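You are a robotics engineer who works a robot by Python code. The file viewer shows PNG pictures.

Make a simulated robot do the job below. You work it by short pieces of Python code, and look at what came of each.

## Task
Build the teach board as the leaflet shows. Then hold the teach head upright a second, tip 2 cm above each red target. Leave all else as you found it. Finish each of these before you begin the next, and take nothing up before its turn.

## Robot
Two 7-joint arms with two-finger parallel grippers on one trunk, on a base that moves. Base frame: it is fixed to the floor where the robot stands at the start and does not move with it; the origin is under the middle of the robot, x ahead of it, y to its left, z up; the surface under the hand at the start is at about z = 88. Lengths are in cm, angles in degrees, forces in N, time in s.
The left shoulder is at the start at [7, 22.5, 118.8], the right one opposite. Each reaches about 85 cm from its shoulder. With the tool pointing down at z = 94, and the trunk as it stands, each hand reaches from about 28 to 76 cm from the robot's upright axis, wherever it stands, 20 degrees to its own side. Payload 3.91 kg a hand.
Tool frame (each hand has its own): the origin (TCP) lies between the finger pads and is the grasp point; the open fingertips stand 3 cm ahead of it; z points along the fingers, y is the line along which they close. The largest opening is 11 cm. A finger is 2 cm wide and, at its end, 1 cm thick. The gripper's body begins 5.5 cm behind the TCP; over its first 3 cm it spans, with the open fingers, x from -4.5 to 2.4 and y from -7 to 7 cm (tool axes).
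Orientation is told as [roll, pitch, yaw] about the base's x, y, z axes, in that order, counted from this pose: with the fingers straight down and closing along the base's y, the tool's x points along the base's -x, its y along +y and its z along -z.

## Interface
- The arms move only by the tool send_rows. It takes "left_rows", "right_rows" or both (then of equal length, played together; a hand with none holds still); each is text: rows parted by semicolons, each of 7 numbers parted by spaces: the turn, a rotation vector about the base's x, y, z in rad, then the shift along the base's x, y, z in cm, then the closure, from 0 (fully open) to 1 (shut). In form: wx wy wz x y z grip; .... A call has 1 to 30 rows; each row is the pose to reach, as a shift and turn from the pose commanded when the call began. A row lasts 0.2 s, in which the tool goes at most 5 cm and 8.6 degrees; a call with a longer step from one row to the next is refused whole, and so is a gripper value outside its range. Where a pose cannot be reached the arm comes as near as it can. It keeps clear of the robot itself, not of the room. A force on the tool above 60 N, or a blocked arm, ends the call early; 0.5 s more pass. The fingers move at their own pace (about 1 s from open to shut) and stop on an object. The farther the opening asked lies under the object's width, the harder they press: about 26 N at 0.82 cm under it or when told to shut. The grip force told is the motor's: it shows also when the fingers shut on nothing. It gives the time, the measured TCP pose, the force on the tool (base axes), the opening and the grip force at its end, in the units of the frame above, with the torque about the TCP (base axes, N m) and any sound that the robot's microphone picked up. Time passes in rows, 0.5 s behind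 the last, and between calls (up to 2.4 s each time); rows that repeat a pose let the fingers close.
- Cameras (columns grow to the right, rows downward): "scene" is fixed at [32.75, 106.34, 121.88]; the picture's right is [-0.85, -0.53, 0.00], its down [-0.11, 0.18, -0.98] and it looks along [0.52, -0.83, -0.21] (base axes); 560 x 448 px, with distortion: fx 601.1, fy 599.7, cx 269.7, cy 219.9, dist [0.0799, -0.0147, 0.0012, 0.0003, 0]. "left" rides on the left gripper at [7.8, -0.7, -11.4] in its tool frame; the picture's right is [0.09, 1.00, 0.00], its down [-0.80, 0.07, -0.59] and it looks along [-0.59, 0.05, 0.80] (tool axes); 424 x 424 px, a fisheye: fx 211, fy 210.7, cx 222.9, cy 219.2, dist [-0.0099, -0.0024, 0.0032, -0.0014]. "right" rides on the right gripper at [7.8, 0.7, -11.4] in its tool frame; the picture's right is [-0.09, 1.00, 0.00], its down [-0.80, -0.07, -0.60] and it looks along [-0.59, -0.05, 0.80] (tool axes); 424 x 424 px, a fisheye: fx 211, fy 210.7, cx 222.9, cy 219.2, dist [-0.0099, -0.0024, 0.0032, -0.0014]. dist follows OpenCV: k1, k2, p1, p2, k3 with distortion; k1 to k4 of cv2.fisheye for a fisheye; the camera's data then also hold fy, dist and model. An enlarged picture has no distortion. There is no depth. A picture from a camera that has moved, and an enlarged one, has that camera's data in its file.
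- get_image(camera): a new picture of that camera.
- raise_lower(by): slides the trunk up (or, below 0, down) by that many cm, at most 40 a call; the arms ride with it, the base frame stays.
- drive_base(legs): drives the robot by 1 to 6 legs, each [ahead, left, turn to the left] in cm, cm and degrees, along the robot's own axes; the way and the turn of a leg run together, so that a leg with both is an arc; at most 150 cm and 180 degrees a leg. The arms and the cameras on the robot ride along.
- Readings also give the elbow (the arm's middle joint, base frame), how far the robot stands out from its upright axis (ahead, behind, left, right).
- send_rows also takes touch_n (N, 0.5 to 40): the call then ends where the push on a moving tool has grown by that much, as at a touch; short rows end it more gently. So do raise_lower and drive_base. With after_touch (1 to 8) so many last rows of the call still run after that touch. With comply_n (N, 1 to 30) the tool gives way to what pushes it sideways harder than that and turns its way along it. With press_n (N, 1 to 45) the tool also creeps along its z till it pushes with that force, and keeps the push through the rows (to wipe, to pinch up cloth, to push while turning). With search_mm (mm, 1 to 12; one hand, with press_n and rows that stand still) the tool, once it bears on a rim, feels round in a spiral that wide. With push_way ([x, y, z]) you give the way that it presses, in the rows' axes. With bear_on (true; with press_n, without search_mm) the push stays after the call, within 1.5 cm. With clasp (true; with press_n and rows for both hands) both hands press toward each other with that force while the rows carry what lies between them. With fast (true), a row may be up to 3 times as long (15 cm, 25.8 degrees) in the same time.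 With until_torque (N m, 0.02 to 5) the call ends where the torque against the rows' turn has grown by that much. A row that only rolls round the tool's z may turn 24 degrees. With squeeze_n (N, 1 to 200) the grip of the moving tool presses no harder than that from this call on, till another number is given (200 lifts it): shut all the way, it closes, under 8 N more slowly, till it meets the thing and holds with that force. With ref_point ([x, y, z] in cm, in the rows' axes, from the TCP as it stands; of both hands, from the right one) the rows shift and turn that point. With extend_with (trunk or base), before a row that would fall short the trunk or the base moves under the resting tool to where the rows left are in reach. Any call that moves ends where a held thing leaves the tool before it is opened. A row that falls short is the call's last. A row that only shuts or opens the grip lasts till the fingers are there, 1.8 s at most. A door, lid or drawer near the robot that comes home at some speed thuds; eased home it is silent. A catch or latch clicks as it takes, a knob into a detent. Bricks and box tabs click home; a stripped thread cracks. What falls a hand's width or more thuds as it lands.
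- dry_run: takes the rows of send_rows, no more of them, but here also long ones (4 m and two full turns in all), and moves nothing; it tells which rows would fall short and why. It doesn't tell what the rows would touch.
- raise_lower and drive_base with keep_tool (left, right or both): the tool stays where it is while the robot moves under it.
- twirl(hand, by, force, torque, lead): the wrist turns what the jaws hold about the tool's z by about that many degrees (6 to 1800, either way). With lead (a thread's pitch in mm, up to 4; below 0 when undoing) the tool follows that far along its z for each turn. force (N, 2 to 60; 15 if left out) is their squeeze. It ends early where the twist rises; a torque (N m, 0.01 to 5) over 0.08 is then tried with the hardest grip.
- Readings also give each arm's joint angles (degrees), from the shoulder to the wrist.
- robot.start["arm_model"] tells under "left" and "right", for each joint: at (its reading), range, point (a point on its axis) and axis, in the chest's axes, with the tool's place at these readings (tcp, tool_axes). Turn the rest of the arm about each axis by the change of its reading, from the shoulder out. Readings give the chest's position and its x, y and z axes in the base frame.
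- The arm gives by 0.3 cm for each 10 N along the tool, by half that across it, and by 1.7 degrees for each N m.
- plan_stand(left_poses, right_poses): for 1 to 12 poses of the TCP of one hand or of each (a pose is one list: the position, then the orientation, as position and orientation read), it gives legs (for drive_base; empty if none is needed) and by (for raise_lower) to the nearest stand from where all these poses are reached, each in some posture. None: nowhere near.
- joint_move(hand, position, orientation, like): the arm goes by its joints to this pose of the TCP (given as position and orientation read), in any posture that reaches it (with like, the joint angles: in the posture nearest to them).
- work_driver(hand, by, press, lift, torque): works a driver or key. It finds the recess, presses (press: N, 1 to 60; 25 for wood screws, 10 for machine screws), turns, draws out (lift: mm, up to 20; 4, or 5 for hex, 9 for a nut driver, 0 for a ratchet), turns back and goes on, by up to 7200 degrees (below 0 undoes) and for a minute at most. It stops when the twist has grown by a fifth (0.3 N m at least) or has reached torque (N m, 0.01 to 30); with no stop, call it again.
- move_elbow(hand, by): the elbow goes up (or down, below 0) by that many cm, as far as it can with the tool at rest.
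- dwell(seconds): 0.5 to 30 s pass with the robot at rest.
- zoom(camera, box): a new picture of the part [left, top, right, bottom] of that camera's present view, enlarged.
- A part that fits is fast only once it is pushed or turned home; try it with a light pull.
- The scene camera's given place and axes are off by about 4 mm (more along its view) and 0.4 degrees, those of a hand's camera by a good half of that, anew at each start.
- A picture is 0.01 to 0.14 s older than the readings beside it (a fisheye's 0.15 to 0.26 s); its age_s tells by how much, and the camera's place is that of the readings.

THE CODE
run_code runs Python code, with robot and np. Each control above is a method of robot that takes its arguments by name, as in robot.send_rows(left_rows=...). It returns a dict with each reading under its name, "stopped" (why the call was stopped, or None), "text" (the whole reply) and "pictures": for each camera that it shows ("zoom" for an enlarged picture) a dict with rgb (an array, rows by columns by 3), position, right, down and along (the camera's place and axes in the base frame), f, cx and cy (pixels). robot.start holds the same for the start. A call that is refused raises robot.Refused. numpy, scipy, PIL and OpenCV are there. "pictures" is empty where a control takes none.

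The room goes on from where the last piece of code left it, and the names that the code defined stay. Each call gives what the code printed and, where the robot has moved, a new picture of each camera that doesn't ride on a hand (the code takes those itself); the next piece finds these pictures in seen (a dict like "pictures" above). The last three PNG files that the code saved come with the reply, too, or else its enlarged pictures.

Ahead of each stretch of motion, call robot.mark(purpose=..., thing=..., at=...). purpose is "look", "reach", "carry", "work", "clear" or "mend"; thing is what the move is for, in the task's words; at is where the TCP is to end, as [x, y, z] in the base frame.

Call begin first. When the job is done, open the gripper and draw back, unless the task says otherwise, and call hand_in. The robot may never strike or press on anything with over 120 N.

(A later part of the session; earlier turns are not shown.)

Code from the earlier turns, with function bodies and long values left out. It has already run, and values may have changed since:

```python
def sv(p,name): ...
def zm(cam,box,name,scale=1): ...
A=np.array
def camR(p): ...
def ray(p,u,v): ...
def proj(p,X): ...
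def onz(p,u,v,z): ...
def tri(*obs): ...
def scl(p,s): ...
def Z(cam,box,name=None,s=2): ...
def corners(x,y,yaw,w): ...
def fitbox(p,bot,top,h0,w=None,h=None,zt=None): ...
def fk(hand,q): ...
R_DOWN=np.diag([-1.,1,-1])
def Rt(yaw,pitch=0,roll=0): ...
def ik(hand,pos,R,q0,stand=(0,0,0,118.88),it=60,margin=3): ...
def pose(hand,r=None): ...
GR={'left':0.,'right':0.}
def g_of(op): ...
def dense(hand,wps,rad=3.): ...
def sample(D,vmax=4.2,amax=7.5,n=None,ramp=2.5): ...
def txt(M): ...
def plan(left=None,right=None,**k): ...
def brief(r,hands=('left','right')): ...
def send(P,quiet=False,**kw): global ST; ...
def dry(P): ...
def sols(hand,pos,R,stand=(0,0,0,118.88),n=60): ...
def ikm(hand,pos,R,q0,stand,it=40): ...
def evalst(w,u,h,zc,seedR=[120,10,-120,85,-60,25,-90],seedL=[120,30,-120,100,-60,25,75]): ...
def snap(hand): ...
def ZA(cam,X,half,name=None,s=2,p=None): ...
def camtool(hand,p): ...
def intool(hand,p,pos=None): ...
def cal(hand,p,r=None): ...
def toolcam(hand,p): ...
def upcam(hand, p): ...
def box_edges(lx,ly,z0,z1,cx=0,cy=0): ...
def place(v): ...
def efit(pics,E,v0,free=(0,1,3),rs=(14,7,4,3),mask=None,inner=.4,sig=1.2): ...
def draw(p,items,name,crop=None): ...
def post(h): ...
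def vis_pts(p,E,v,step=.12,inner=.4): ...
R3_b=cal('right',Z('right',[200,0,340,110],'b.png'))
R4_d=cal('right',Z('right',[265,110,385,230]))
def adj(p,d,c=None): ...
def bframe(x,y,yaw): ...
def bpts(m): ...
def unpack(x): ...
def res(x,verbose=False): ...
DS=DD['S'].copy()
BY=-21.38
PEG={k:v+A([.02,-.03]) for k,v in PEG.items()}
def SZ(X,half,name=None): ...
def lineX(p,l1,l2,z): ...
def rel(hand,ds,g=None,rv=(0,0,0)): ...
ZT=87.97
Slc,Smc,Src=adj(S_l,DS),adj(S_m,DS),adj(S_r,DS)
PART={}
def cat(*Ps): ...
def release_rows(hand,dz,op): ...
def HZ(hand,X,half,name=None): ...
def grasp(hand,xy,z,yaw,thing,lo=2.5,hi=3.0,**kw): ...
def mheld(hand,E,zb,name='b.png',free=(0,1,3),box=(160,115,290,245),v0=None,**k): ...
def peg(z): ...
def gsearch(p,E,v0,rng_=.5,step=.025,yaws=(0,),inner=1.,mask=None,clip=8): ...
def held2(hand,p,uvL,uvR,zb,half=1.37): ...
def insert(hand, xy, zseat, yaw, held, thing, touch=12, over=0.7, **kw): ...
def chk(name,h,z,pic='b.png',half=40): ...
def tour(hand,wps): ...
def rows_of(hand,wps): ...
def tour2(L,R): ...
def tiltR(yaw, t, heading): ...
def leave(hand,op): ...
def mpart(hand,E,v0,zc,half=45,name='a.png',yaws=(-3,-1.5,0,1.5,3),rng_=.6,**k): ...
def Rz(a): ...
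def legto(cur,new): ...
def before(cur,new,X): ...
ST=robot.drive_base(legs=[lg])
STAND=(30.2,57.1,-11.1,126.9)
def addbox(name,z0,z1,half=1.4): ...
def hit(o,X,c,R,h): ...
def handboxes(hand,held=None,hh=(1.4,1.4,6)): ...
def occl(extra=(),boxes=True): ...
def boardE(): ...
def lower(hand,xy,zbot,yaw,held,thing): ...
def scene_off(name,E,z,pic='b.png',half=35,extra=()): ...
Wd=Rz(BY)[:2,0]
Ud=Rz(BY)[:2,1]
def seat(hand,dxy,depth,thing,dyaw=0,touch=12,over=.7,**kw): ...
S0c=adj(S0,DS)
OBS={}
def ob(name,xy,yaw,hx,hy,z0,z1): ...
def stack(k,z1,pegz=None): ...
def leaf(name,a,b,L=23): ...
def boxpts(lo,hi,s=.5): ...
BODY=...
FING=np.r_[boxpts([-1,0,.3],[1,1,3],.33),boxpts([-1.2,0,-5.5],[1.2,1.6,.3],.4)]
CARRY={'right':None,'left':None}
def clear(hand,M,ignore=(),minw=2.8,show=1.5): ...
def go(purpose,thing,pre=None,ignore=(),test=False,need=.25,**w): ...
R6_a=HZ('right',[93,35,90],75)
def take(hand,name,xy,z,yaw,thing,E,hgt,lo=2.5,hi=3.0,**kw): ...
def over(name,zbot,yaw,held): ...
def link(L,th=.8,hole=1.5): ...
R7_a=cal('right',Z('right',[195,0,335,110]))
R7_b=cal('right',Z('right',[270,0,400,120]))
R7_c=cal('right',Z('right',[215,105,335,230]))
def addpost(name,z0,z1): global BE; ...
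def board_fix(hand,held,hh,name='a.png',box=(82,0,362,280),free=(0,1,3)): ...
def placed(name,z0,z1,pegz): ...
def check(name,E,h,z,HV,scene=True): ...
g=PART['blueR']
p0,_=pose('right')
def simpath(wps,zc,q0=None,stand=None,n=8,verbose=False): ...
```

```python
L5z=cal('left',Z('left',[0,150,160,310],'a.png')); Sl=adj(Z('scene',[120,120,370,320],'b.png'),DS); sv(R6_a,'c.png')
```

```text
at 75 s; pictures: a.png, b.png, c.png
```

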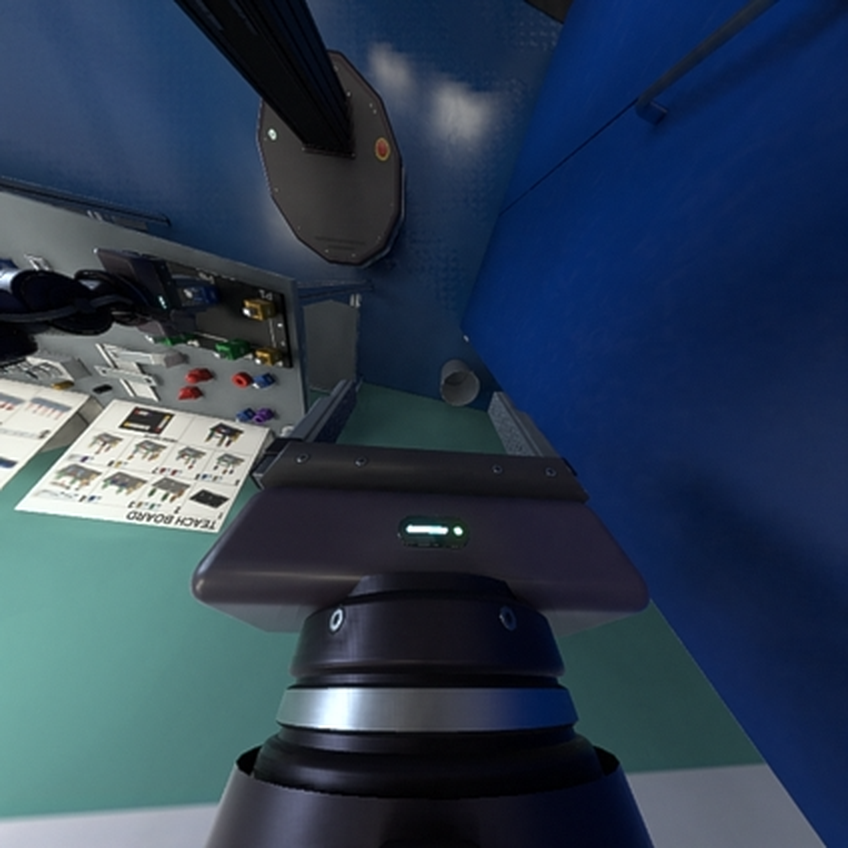

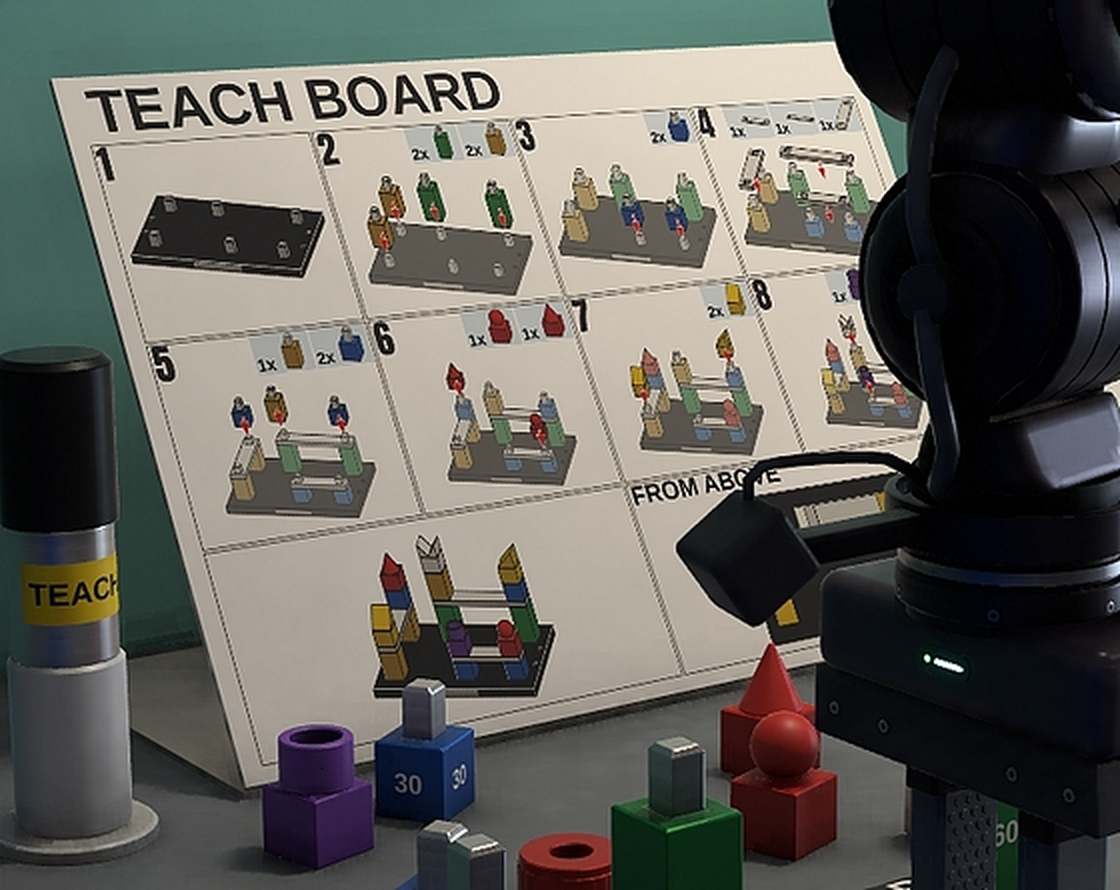

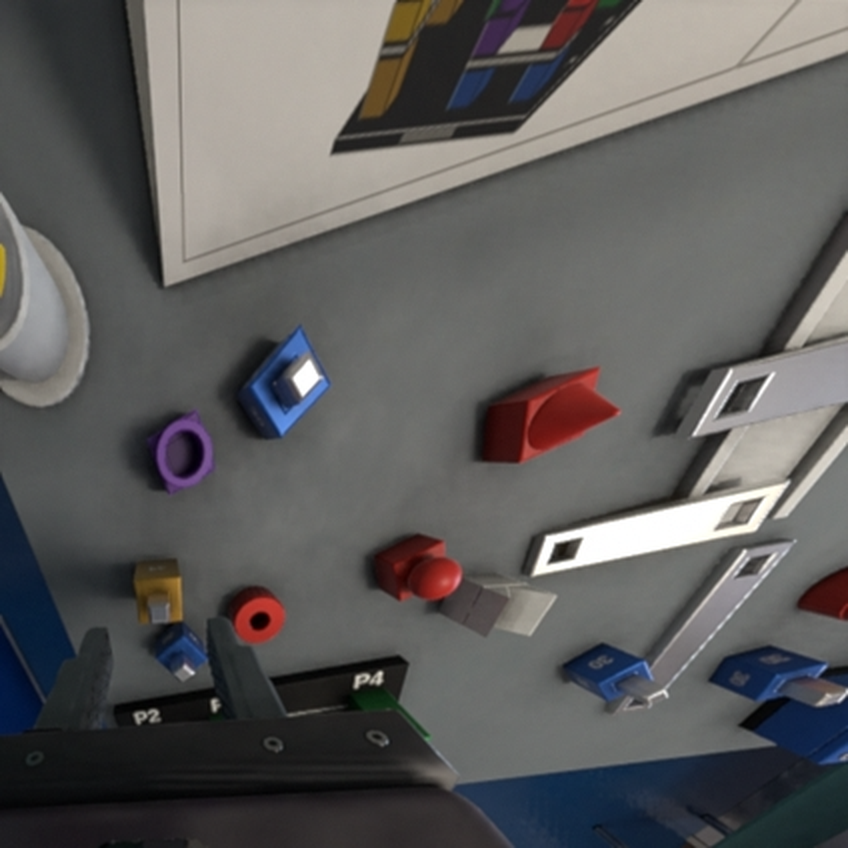

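```python
TL=tri((L5z,219,531),(Sl,52,79)); BL=tri((R6_a,166,285),(Sl,247,786)); TR=tri((L5z,17,509),(S0c,311,129.5)); BR=tri((L5z,114,400),(S0c,354,261.5))
print(TL,BL,TR,BR)
TL,BL,TR,BR=[x[0] for x in (TL,BL,TR,BR)]
d=((BL-BR)+(TL-TR)); d[2]=0; d/=np.linalg.norm(d); up=(TL-BL)+(TR-BR); up-=d*(up@d); L=np.linalg.norm(up)/2; up/=np.linalg.norm(up); nn=np.cross(d,up); print(d,up,L,np.degrees(np.arccos(up[2])))
OBS['leaflet']=((TL+BL+TR+BR)/4+nn*np.sign(nn[0])*.3,np.c_[d,up,nn],A([np.linalg.norm(BL-BR)/2,L/2,.3]))
v,e=efit([R6_a,Slc],post(3),PART['blueLfar'],rs=(8,5,3)); print(v,e); PART['blueLfar']=v
def at_clear(pos,R,op,ignore,show=2.5):
    R=Rt(R) if np.isscalar(R) else R; F=FING+[0,op/2,0]; X=np.r_[BODY,F,F*[1,-1,1]]@R.T+pos; best={}
    for k,(c,Rb,h) in OBS.items():
        if k.split('_')[0] in ignore: continue
        q=np.abs((X-c)@Rb)-h; d=(np.linalg.norm(np.maximum(q,0),axis=1)+np.minimum(q.max(1),0)).min()
        if d<show: best[k]=round(float(d),2)
    return best
for y in (-78,-168,-258): print(y,at_clear([v[0],v[1],91.9],y,4.2,('blueLfar','table')))
p0,_=pose('right')
for y in (-78,-168,-258): tour('right',[([p0[0],p0[1],103],-111),([v[0],v[1],100],y),([v[0],v[1],91.9],y),([v[0],v[1],103],y),([*PEG['P5'],103],-111 if y>-150 else -201),([*PEG['P5'],93.3],-111 if y>-150 else -201)])
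```

```text
(array([111.19,  28.68, 114.61]), [0.13568597045412248, 0.13568597045412942]) (array([97.98, 33.2 , 88.63]), [0.021293013214099016, 0.02129301321408341]) (array([ 97.35, -12.73, 114.22]), [0.3331386269738142, 0.3331386269738181]) (array([83.78, -8.7 , 87.01]), [0.29554653217513877, 0.2955465321751367])
[0.32 0.95 0.  ] [ 0.44 -0.15  0.88] 30.07766889633186 27.859365015410745
[91.61 30.37 87.97 11.74  0.    0.  ] (419, 0.4, 0.9)
-78 {'leaflet': 1.62}
-168 {'purple': 0.75, 'leaflet': 1.52}
-258 {'teach': 1.79, 'leaflet': 2.19}
every row is in reach
every row is in reach
every row is in reach
at 75 s; pictures: scene
```

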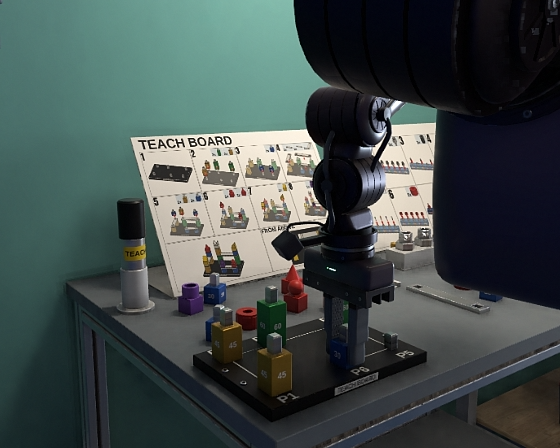

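```python
c,Rb,h=OBS['leaflet']; print([((X-c)@Rb).round(2) for X in (BL,TL,TR,BR)])
g=PART['blueLfar']; p0,_=pose('right')
go('reach','second blue 30 post',pre=leave('right',4.3),right=[([p0[0],p0[1],102.3],-111,None,3),([80,35,102.3],-92,None,5),([g[0],g[1],99],g[3]-90,None)])
v,pp=mpart('right',post(3),g,90)
R8=cal('right',snap('right')); sv(scl(R8,2),'b.png')
```

```text
[array([ 22.01, -14.3 ,  -0.64]), array([21.94, 15.19, -0.43]), array([-21.72,  14.89,  -0.17]), array([-22.22, -15.78,   0.04])]
clearance: {'P6': (0.57, 0.0), 'board': (0.84, 1.0), 'P6_peg': (1.38, 3.0)}
right p [91.55, 30.22, 98.78] o [0.1, 0.0, -78.6] F [-0.4, -0.8, 0.2] T [0.0, -0.05, -0.02] gap 4.32 gf 0.1 q [102.7, 2.9, -137.0, 44.8, -62.6, 40.7, -155.7]
t 79.2 stopped None ["right joints allow a turn about the tool's z of: [350.0, -20.0]"]
fit [91.31 30.38 87.97 11.69  0.    0.  ] (160, 0.58, 0.99)
at 79 s; pictures: scene, a.png, b.png
```

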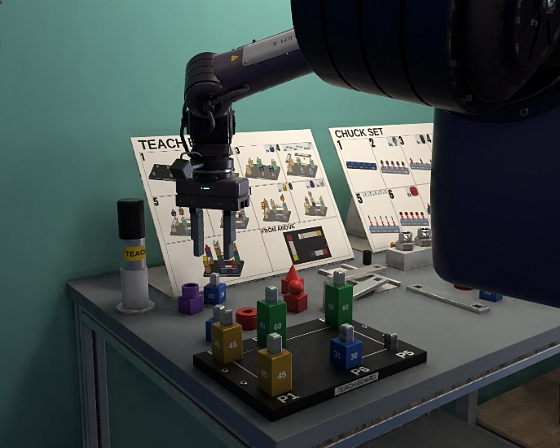

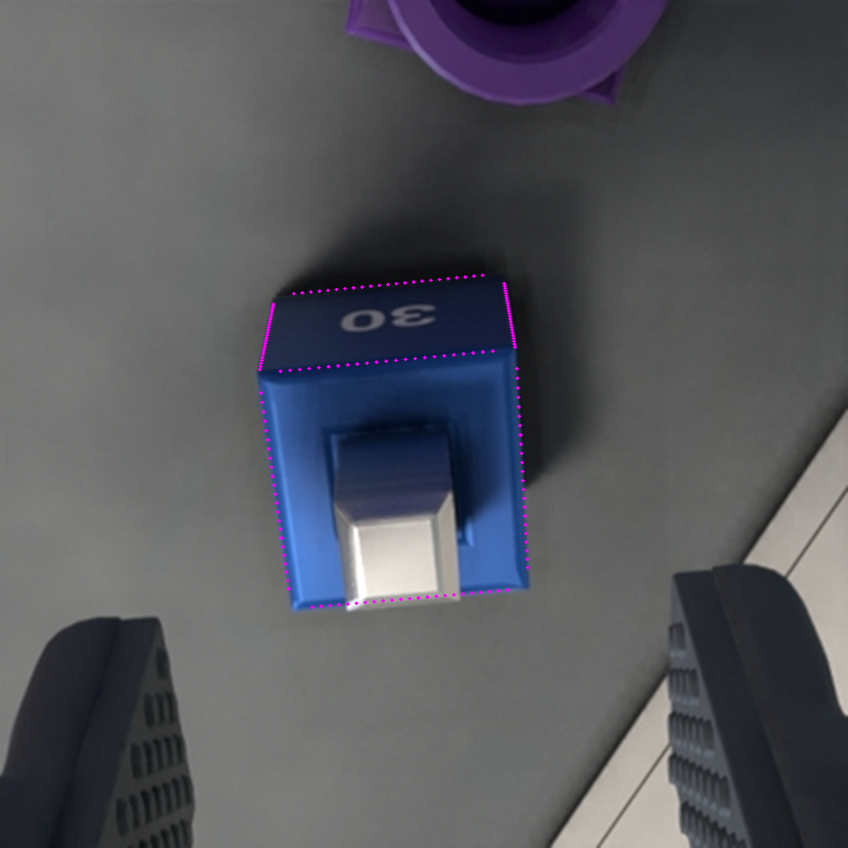

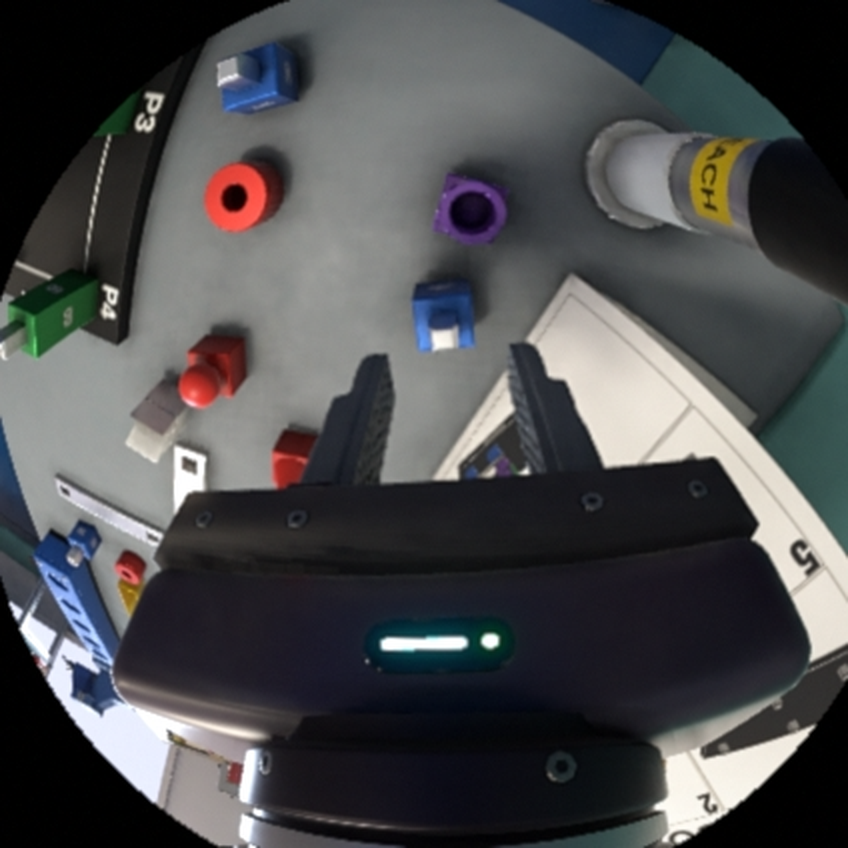

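```python
R8_t=cal('right',Z('right',[280,40,424,170]))
HV=take('right','blueLfar',v[:2],91.85,v[3]-90,'second blue 30 post',post(3),5)
p0,_=pose('right'); yaw=BY-90; tg=over('P5',92.2,yaw,HV)
go('carry','second blue 30 post',right=[([p0[0],p0[1],102.7],-79,None,5),([tg[0],tg[1],102.7],yaw,None,4),(tg,yaw,None)],ignore=('table',))
d=check('P5',post(3),3,92.2,HV)
```

```text
clearance: {'leaflet': (1.86, 5.0)}
right p [91.63, 30.5, 92.01] o [-0.2, 0.0, -78.1] F [0.0, -0.8, 1.6] T [0.0, 0.05, 0.01] gap 2.69 gf 26.0 q [94.1, 0.1, -139.9, 38.2, -57.1, 40.0, -154.5]
t 81.7 stopped None ["right joints allow a turn about the tool's z of: [350.0, -20.0]"]
held [-0.01  0.01 -4.04  0.    0.    0.  ] (161, 0.75, 0.8)
clearance: {'P5_peg': (0.75, 14.0), 'P4_peg': (1.21, 9.5)}
right p [58.57, 35.3, 96.16] o [0.3, 0.3, -111.5] F [-0.3, 0.2, -0.5] T [-0.03, -0.01, -0.01] gap 2.69 gf 25.6 q [110.5, 43.5, -122.5, 134.7, -66.6, -2.3, -83.1]
t 85.0 stopped None ["right joints allow a turn about the tool's z of: [260.0, -90.0]"]
board [ 66.55  42.43  89.53 -21.23   0.     0.  ] (1171, 0.42, 0.99)
held-peg w,u 0.17 -0.00 yaw err -0.27 bottom z 92.02
scene: held part lies -0.05 along [-0.94 -0.35  0.  ] depth -0.57 (137, 0.48, 0.87)
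h in w,u -0.7448242643618072 -0.6672606801077768 hand predicts -0.13
at 85 s; pictures: scene, c.png, a.png, b.png
```

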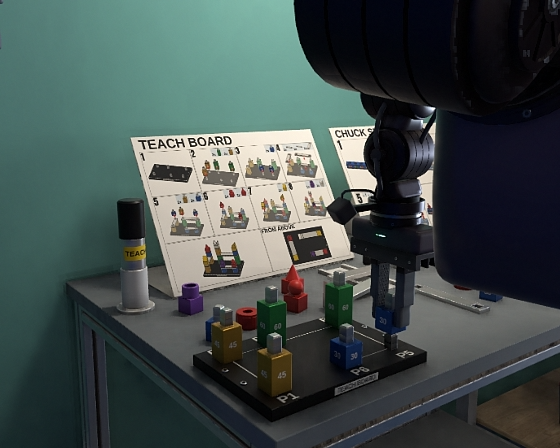

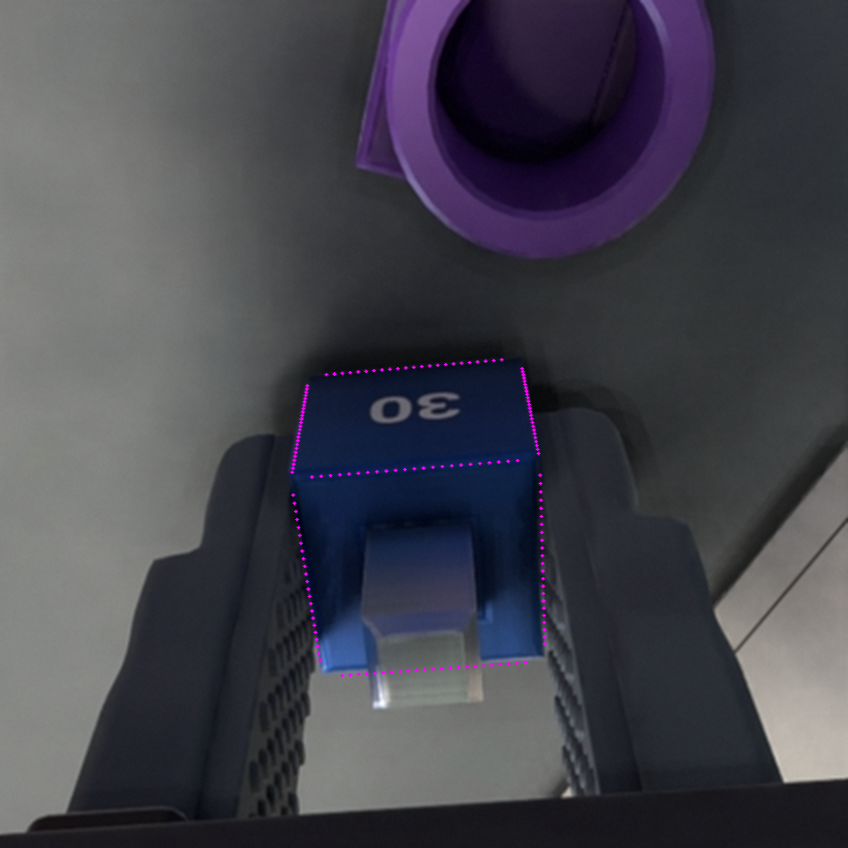

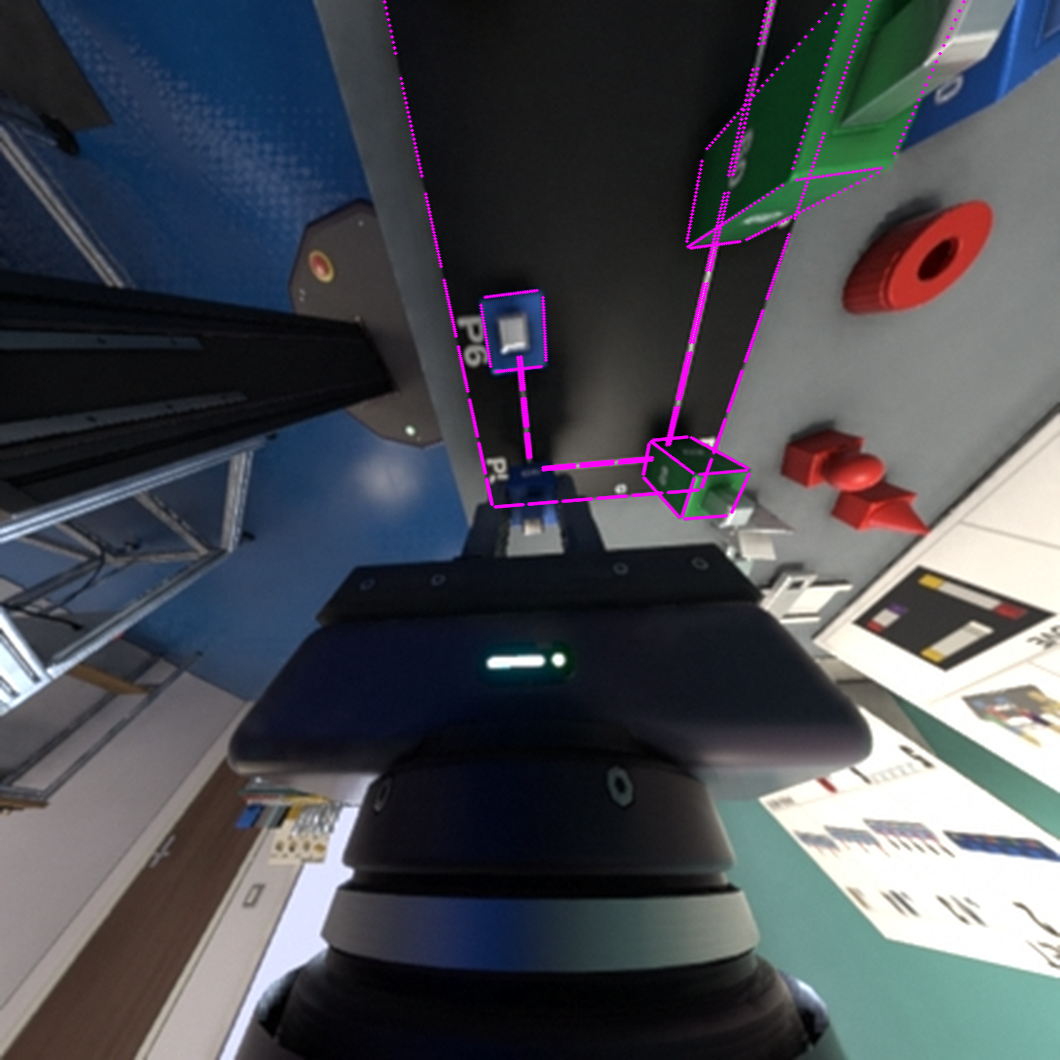

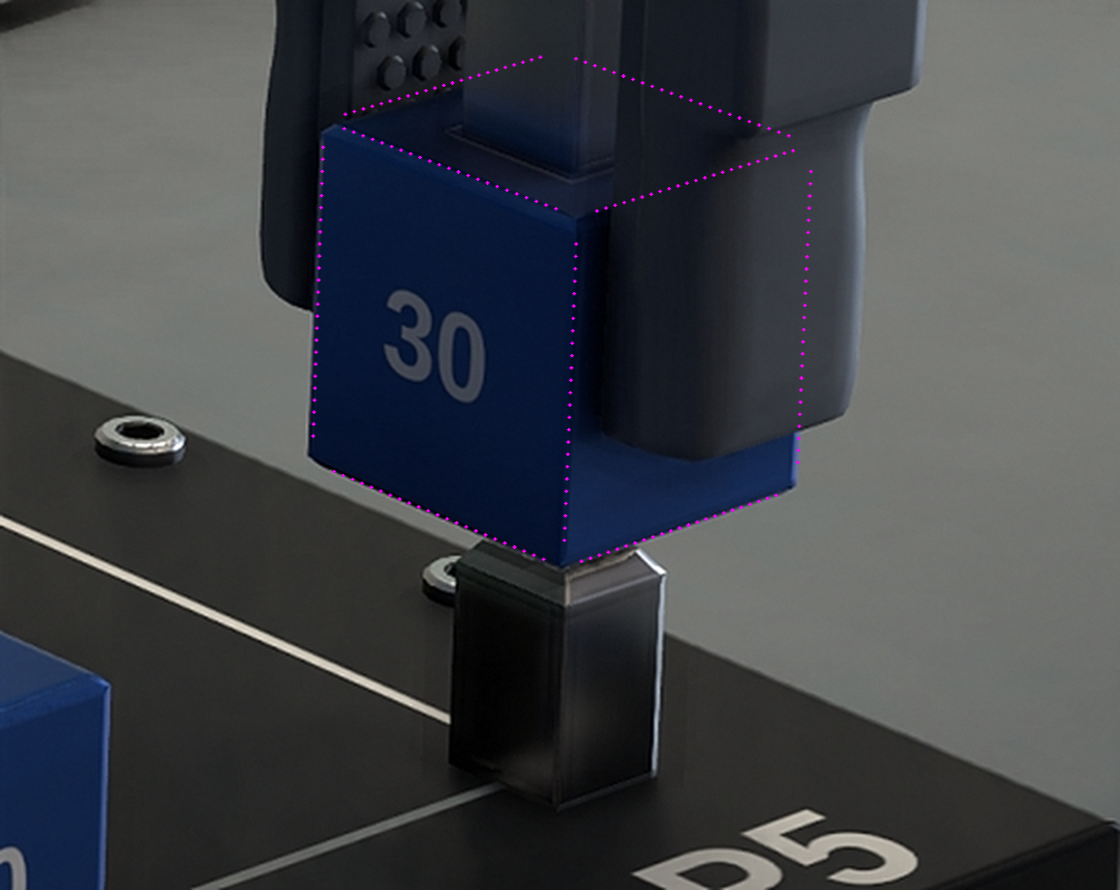

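```python
seat('right',-.14*Wd+.02*Ud,2.6,'second blue 30 post onto peg P5',dyaw=.2)
chk('P5',3,89.4,pic='c.png');
sv(R7_a,'a.png'); sv(R7_b,'b.png')
```

```text
right p [58.63, 35.15, 93.69] o [0.3, 0.6, -111.5] F [2.0, 1.5, 0.2] T [0.05, -0.06, 0.02] gap 2.69 gf 26.3 q [106.6, 43.0, -124.4, 132.9, -64.4, -6.7, -84.9]
t 87.1 stopped stopped in row 8 (right hand): the force on the tool changed by as much as was asked; the commanded pose now lies on the row's line, as far along as the tool got ["right joints allow a turn about the tool's z of: [260.0, -90.0]", "stopped in row 8 (right hand): the force on the tool changed by as much as was asked; the commanded pose now lies on the row's line, as far along as the tool got"]
sank 2.47 of 2.60
scene: dz -0.00 dx -0.09 (172, 0.47, 0.88)
at 87 s; pictures: scene, c.png, a.png, b.png
```

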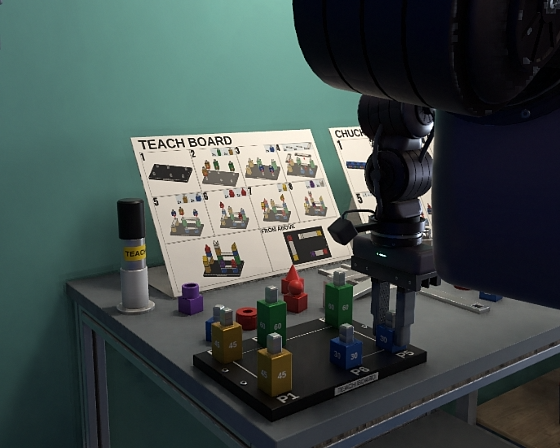

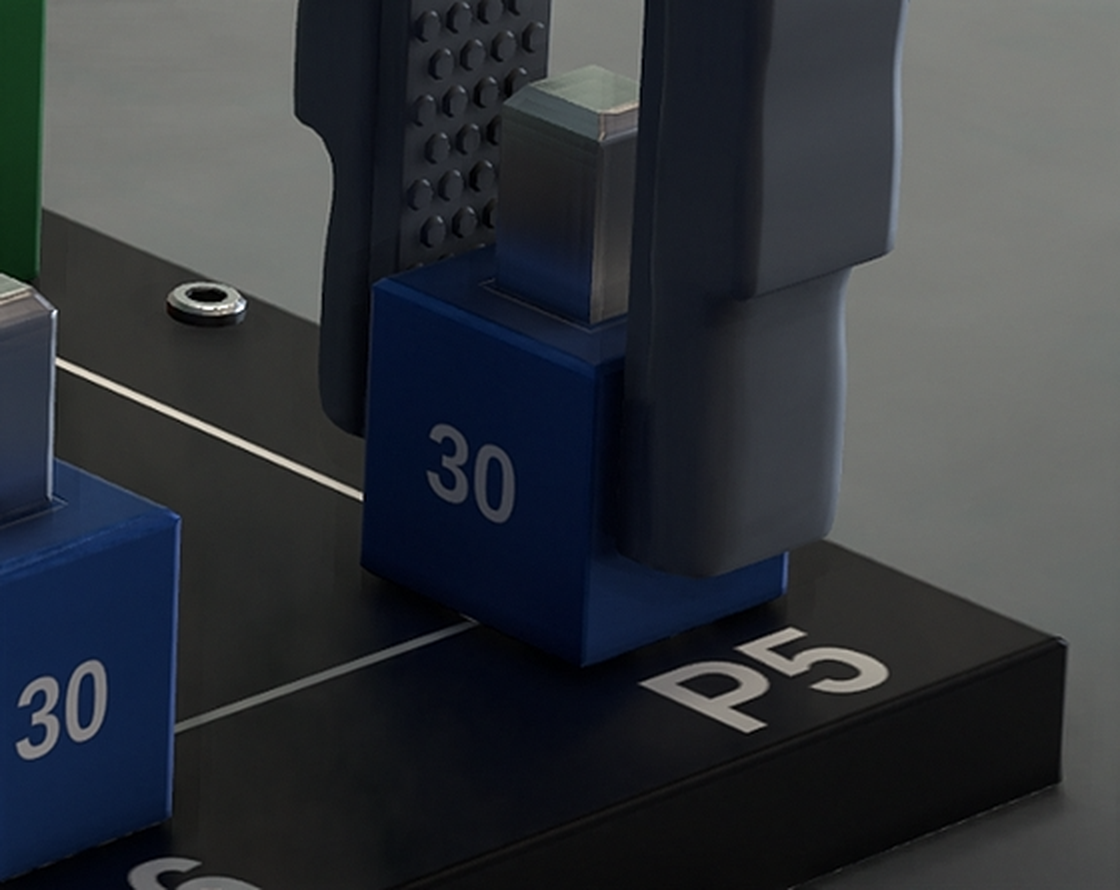

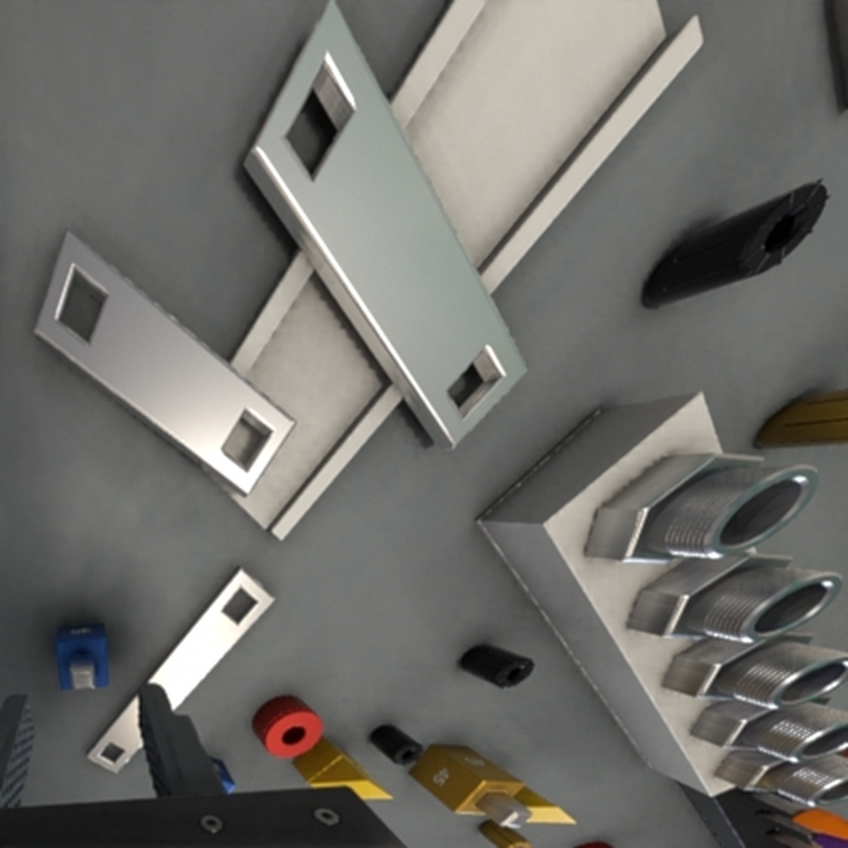

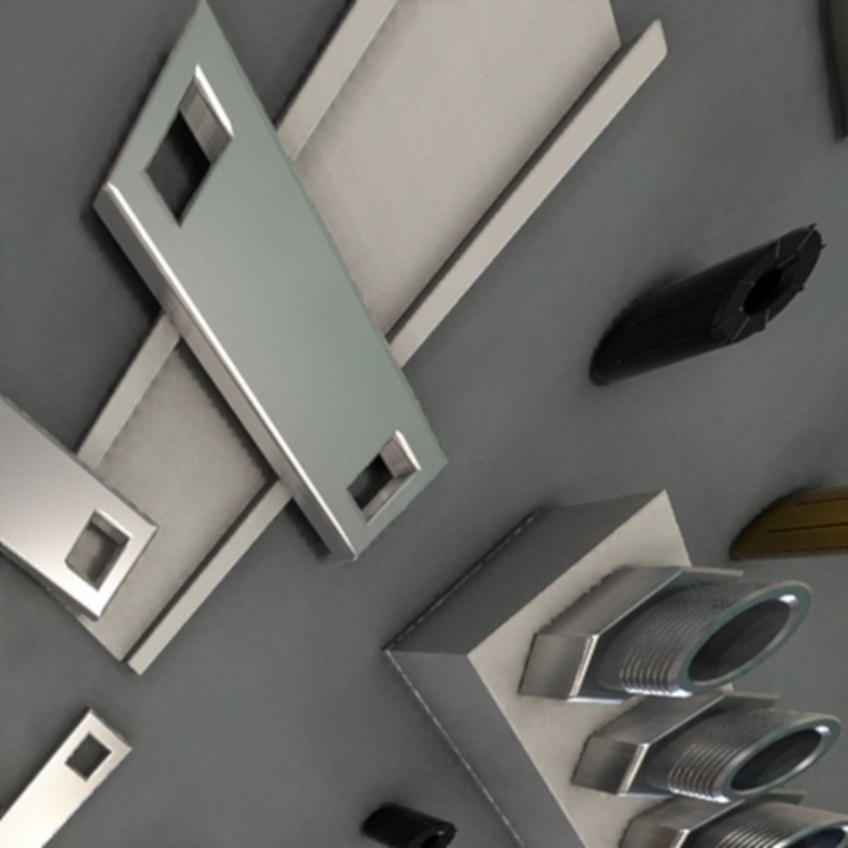

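```python
print('l10',tri((R7_a,322,114),(Smc,547,292)),tri((R7_a,476,380),(Smc,858,217)))
print('l8',tri((R7_a,246,440),(Smc,858,316)),tri((R7_a,83,303),(R4_d,168,667)))
cs=[onz(R7_a,*uv,89.85) for uv in [(332,0),(253,146),(453,446),(527,371)]]; print(cs,[np.linalg.norm(cs[i]-cs[i-1]) for i in range(4)])
def link(L,th=.7,wd=2.6,hole=1.5,end=2.6):
    E=box_edges(L+end,wd,0,th)
    for s in (1,-1):
        c=[(s*L/2+hole/2*a,hole/2*b,th) for a,b in [(1,1),(-1,1),(-1,-1),(1,-1)]]
        for i in range(4): E.append((c[i],c[(i+1)%4],(0,0,1),(0,0,1),'hole',0.))
    return E
sv(R7_c,'a.png'); Sk=adj(Z('scene',[315,255,405,327]),DS); sv(Sk,'b.png')
```

```text
l10 (array([78.33, 11.22, 89.8 ]), [0.19900586158038208, 0.19900586158039993]) (array([74.72,  1.82, 89.73]), [0.19776898238653934, 0.19776898238653215])
l8 (array([71.2 ,  9.99, 90.  ]), [0.07434232945690261, 0.07434232945687895]) (array([73.69, 17.6 , 88.94]), [0.0215464387949618, 0.02154643879497637])
[array([80.05, 12.01, 89.85]), array([77.59, 13.05, 89.85]), array([73.03,  1.25, 89.85]), array([75.49,  0.23, 89.85])] [np.float64(12.631386927200296), np.float64(2.676407446480439), np.float64(12.64884688315687), np.float64(2.670768337535589)]
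at 87 s; pictures: a.png, b.png
```

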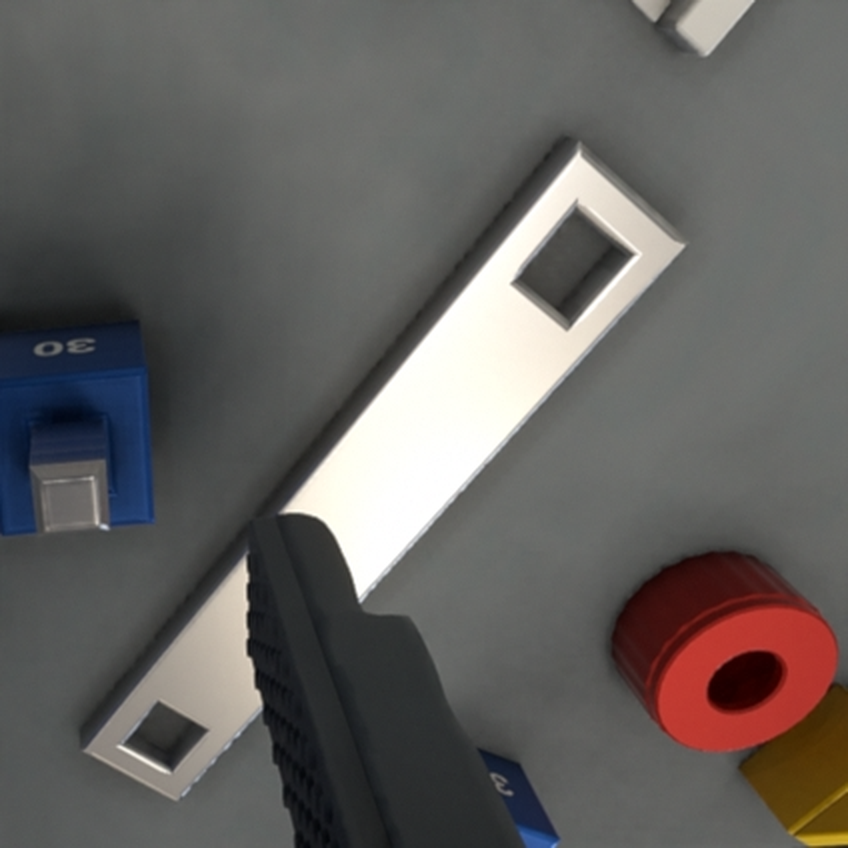

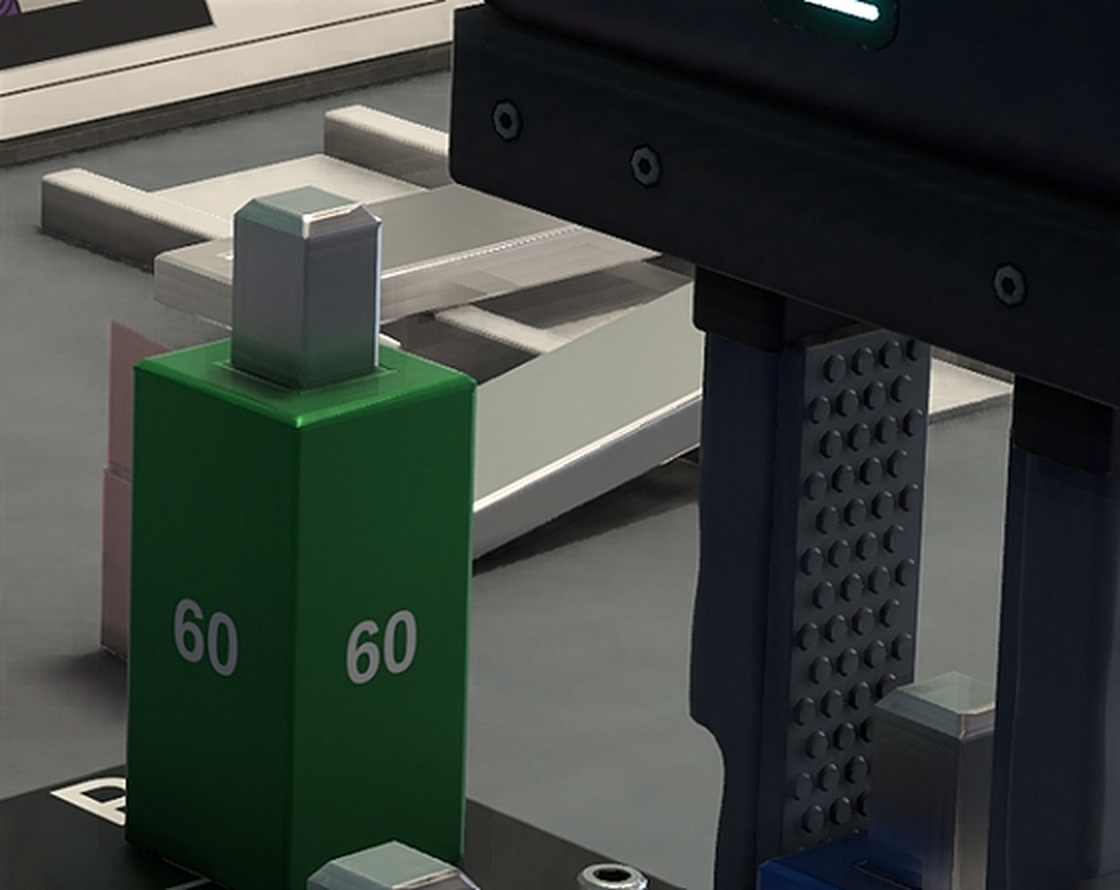

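```python
for wd,th in ((2.8,.8),(2.7,.8),(2.8,.7),(2.6,.7),(2.8,.6)):
    v,e=efit([R7_c],link(12,th,wd,1.5,wd),[59.1,8.75,ZT,-21],free=(0,1,2,3),rs=(12,6,3)); print(wd,th,v,e)
def link(L,th=.8,wd=2.8,hole=1.5):
    E=box_edges(L+wd,wd,0,th)
    for s in (1,-1):
        c=[(s*L/2+hole/2*a,hole/2*b,th) for a,b in [(1,1),(-1,1),(-1,-1),(1,-1)]]
        for i in range(4): E.append((c[i],c[(i+1)%4],(0,0,1),(0,0,1),'hole',0.))
    return E
v8,e=efit([R7_a,Smc,R6_a],link(8),[72.35,13.7,88.67,71.9,0,7.6],free=range(6),rs=(12,8,5,3)); print(v8,e)
v10,e=efit([R7_a,Smc,R3_b],link(10),[76.5,6.55,89,69,0,0],free=range(6),rs=(12,8,5,3)); print(v10,e)
draw(R7_a,[(link(8),v8),(link(10),v10)],'a.png'); draw(Smc,[(link(8),v8),(link(10),v10)],'b.png')
v12,e=efit([R7_c],link(12),[59.1,8.75,ZT,-21],rs=(12,6,3)); draw(R7_c,[(link(12),v12)],'c.png'); print(v12)
ra=[onz(R7_a,*uv,89) for uv in [(240,366),(470,0),(279,534),(699,28)]]; print('rails',ra,[(r[:2]@Wd,r[:2]@Ud) for r in ra])
print('link8',v8[:2]@Wd,v8[:2]@Ud,'link10',v10[:2]@Wd,v10[:2]@Ud)
```

```text
2.8 0.8 [ 58.93   8.58  87.23 -21.12   0.     0.  ] (194, 0.38, 0.98)
2.7 0.8 [ 59.15   8.68  87.62 -21.11   0.     0.  ] (200, 0.51, 0.97)
2.8 0.7 [ 58.99   8.61  87.41 -21.12   0.     0.  ] (190, 0.3, 0.98)
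2.6 0.7 [ 58.92   8.56  87.5  -21.16   0.     0.  ] (144, 0.53, 0.97)
2.8 0.6 [ 58.96   8.6   87.48 -21.07   0.     0.  ] (192, 0.35, 0.97)
[72.31 13.72 88.78 72.64 -4.1   7.83] (624, 0.44, 0.89)
[76.62  6.5  88.85 68.99  0.1  -0.14] (637, 0.43, 0.85)
[ 59.47   8.82  87.97 -21.26   0.     0.  ]
rails [array([73.44, 11.02, 89.  ]), array([81.4 ,  7.98, 89.  ]), array([68.6 ,  6.41, 89.  ]), array([82.5 ,  1.11, 89.  ])] [(np.float64(64.36396783591753), np.float64(37.03677826499922)), (np.float64(72.89455632417389), np.float64(37.10237576961609)), (np.float64(61.54185478586879), np.float64(30.976659155847685)), (np.float64(76.41916843952042), np.float64(31.10740862583273))]
link8 62.32853818029648 39.13991111861224 link10 68.9766490764102 33.987817044540876
at 87 s; pictures: a.png, b.png, c.png
```

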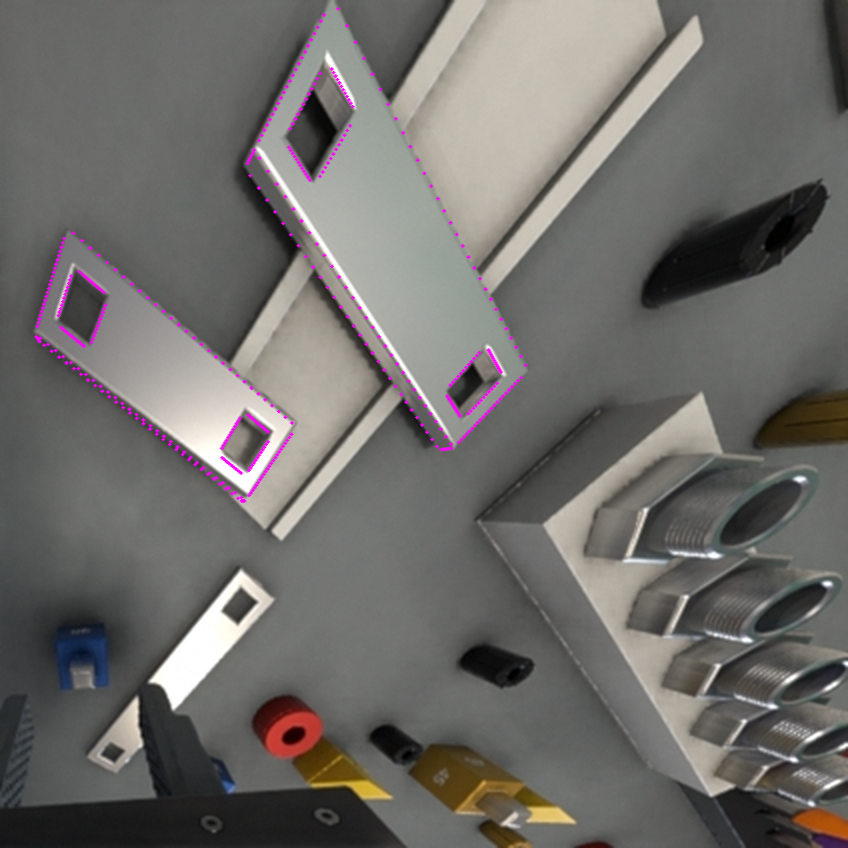

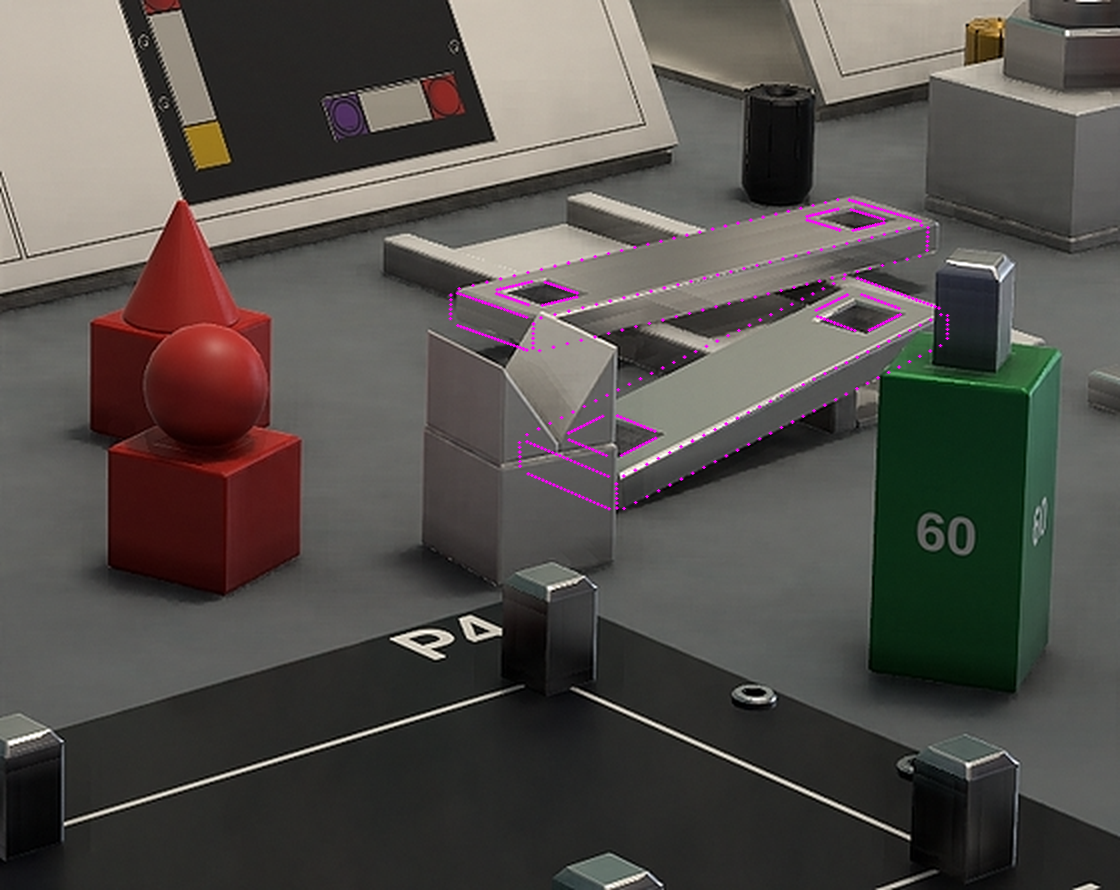

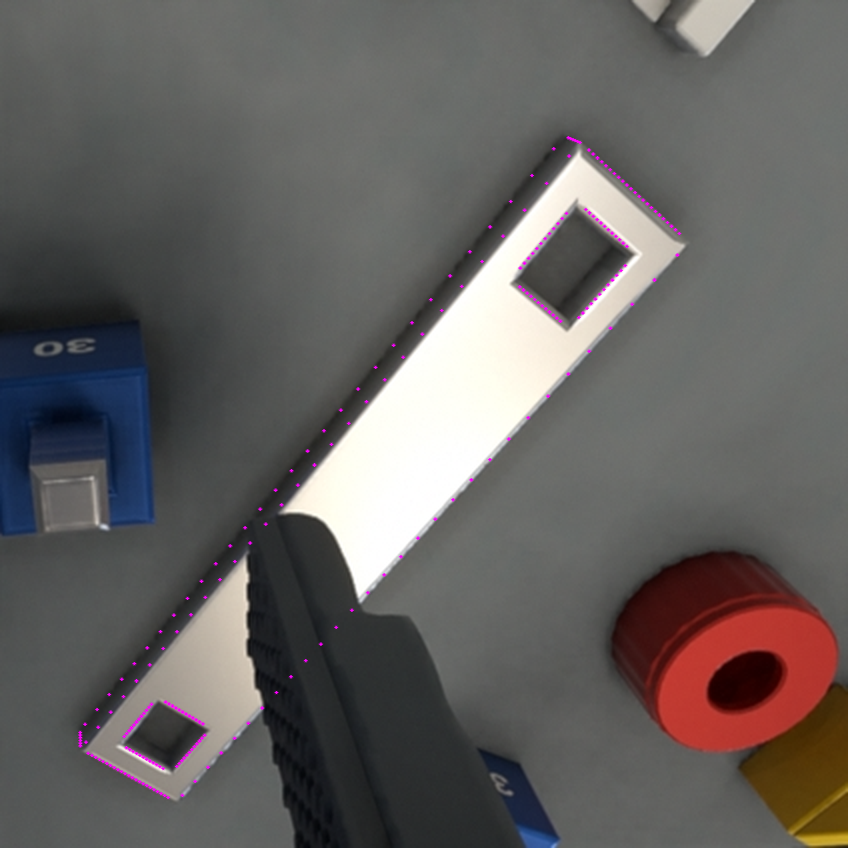

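```python
placed('P5',89.43,92.43,94.45)
ob('railA',Wd*69+Ud*37.05,BY,7.5,.45,ZT,89); ob('railB',Wd*69+Ud*31.05,BY,7.5,.45,ZT,89); ob('rackfloor',Wd*68.6+Ud*34.05,BY,7.1,3,ZT,88.3)
ob('link10',v10,v10[3],6.4,1.4,89,89.8); v8[4]=0; R8_,t8=place(v8); OBS['link8']=(t8+R8_@A([0,0,.4]),R8_,A([5.4,1.4,.4]))
c=onz(R7_a,790,228,90.9); ob('collet2',c,0,.9,.9,ZT,90.9); print(c)
robot.mark(purpose='clear',thing='second blue 30 post',at=[58.6,35.2,102.7])
send(leave('right',4.6),quiet=True)
ST=robot.raise_lower(by=9); brief(ST,['right']); STAND=STAND[:3]+(135.9,)
def Rlink(v,flip=False):  # tool x along the link's x, tool z against its normal
    R,_=place(v); M=R@np.diag([1.,-1,-1]); return M@np.diag([-1.,-1,1]) if flip else M
Rg=Rlink(v8); print(Rg)
hov=t8+R8_@A([0,0,3+5.8])
go('reach','short link',right=[([66,22,102],Rt(-110),None,4),(hov,Rg,None)])
pp=HZ('right',t8+R8_@A([2,0,.8]),85)
v=gsearch(pp,link(8),v8,rng_=.6,step=.03,yaws=(-1.5,0,1.5)); v,e=efit(pp,link(8),v,free=(0,1,3),rs=(6,4,3)); print(v,e); draw(pp,[(link(8),v)],'a.png')
print(efit(pp,link(8),v,free=(0,1,2,3,5),rs=(6,4,3)))
S9=SZ([72.3,13.7,92],45,'b.png')
```

```text
[79.43 -4.18 90.9 ]
right p [58.7, 35.29, 102.46] o [0.3, 0.5, -111.4] F [0.0, 0.7, -0.1] T [0.0, -0.01, 0.01] gap 4.62 gf 0.0 q [106.6, 42.7, -124.5, 132.8, -64.3, -6.6, -84.8]
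t 90.3 stopped None []
[[ 0.3   0.95 -0.04]
 [ 0.95 -0.3  -0.13]
 [-0.14  0.   -0.99]]
clearance: {}
right p [72.55, 14.7, 97.65] o [-0.1, -8.1, -107.1] F [-0.7, -1.1, 0.5] T [0.04, -0.02, -0.01] gap 4.62 gf 0.1 q [98.5, 45.9, -127.0, 88.0, -65.3, 1.5, -132.4]
t 92.6 stopped None ["right joints allow a turn about the tool's z of: [310.0, -40.0]"]
[72.42 13.61 88.78 73.42  0.    7.83] (197, 0.44, 0.91)
(array([72.32, 13.25, 87.94, 72.98,  0.  , 12.1 ]), (227, 0.42, 0.96))
at 93 s; pictures: scene, a.png, b.png
```

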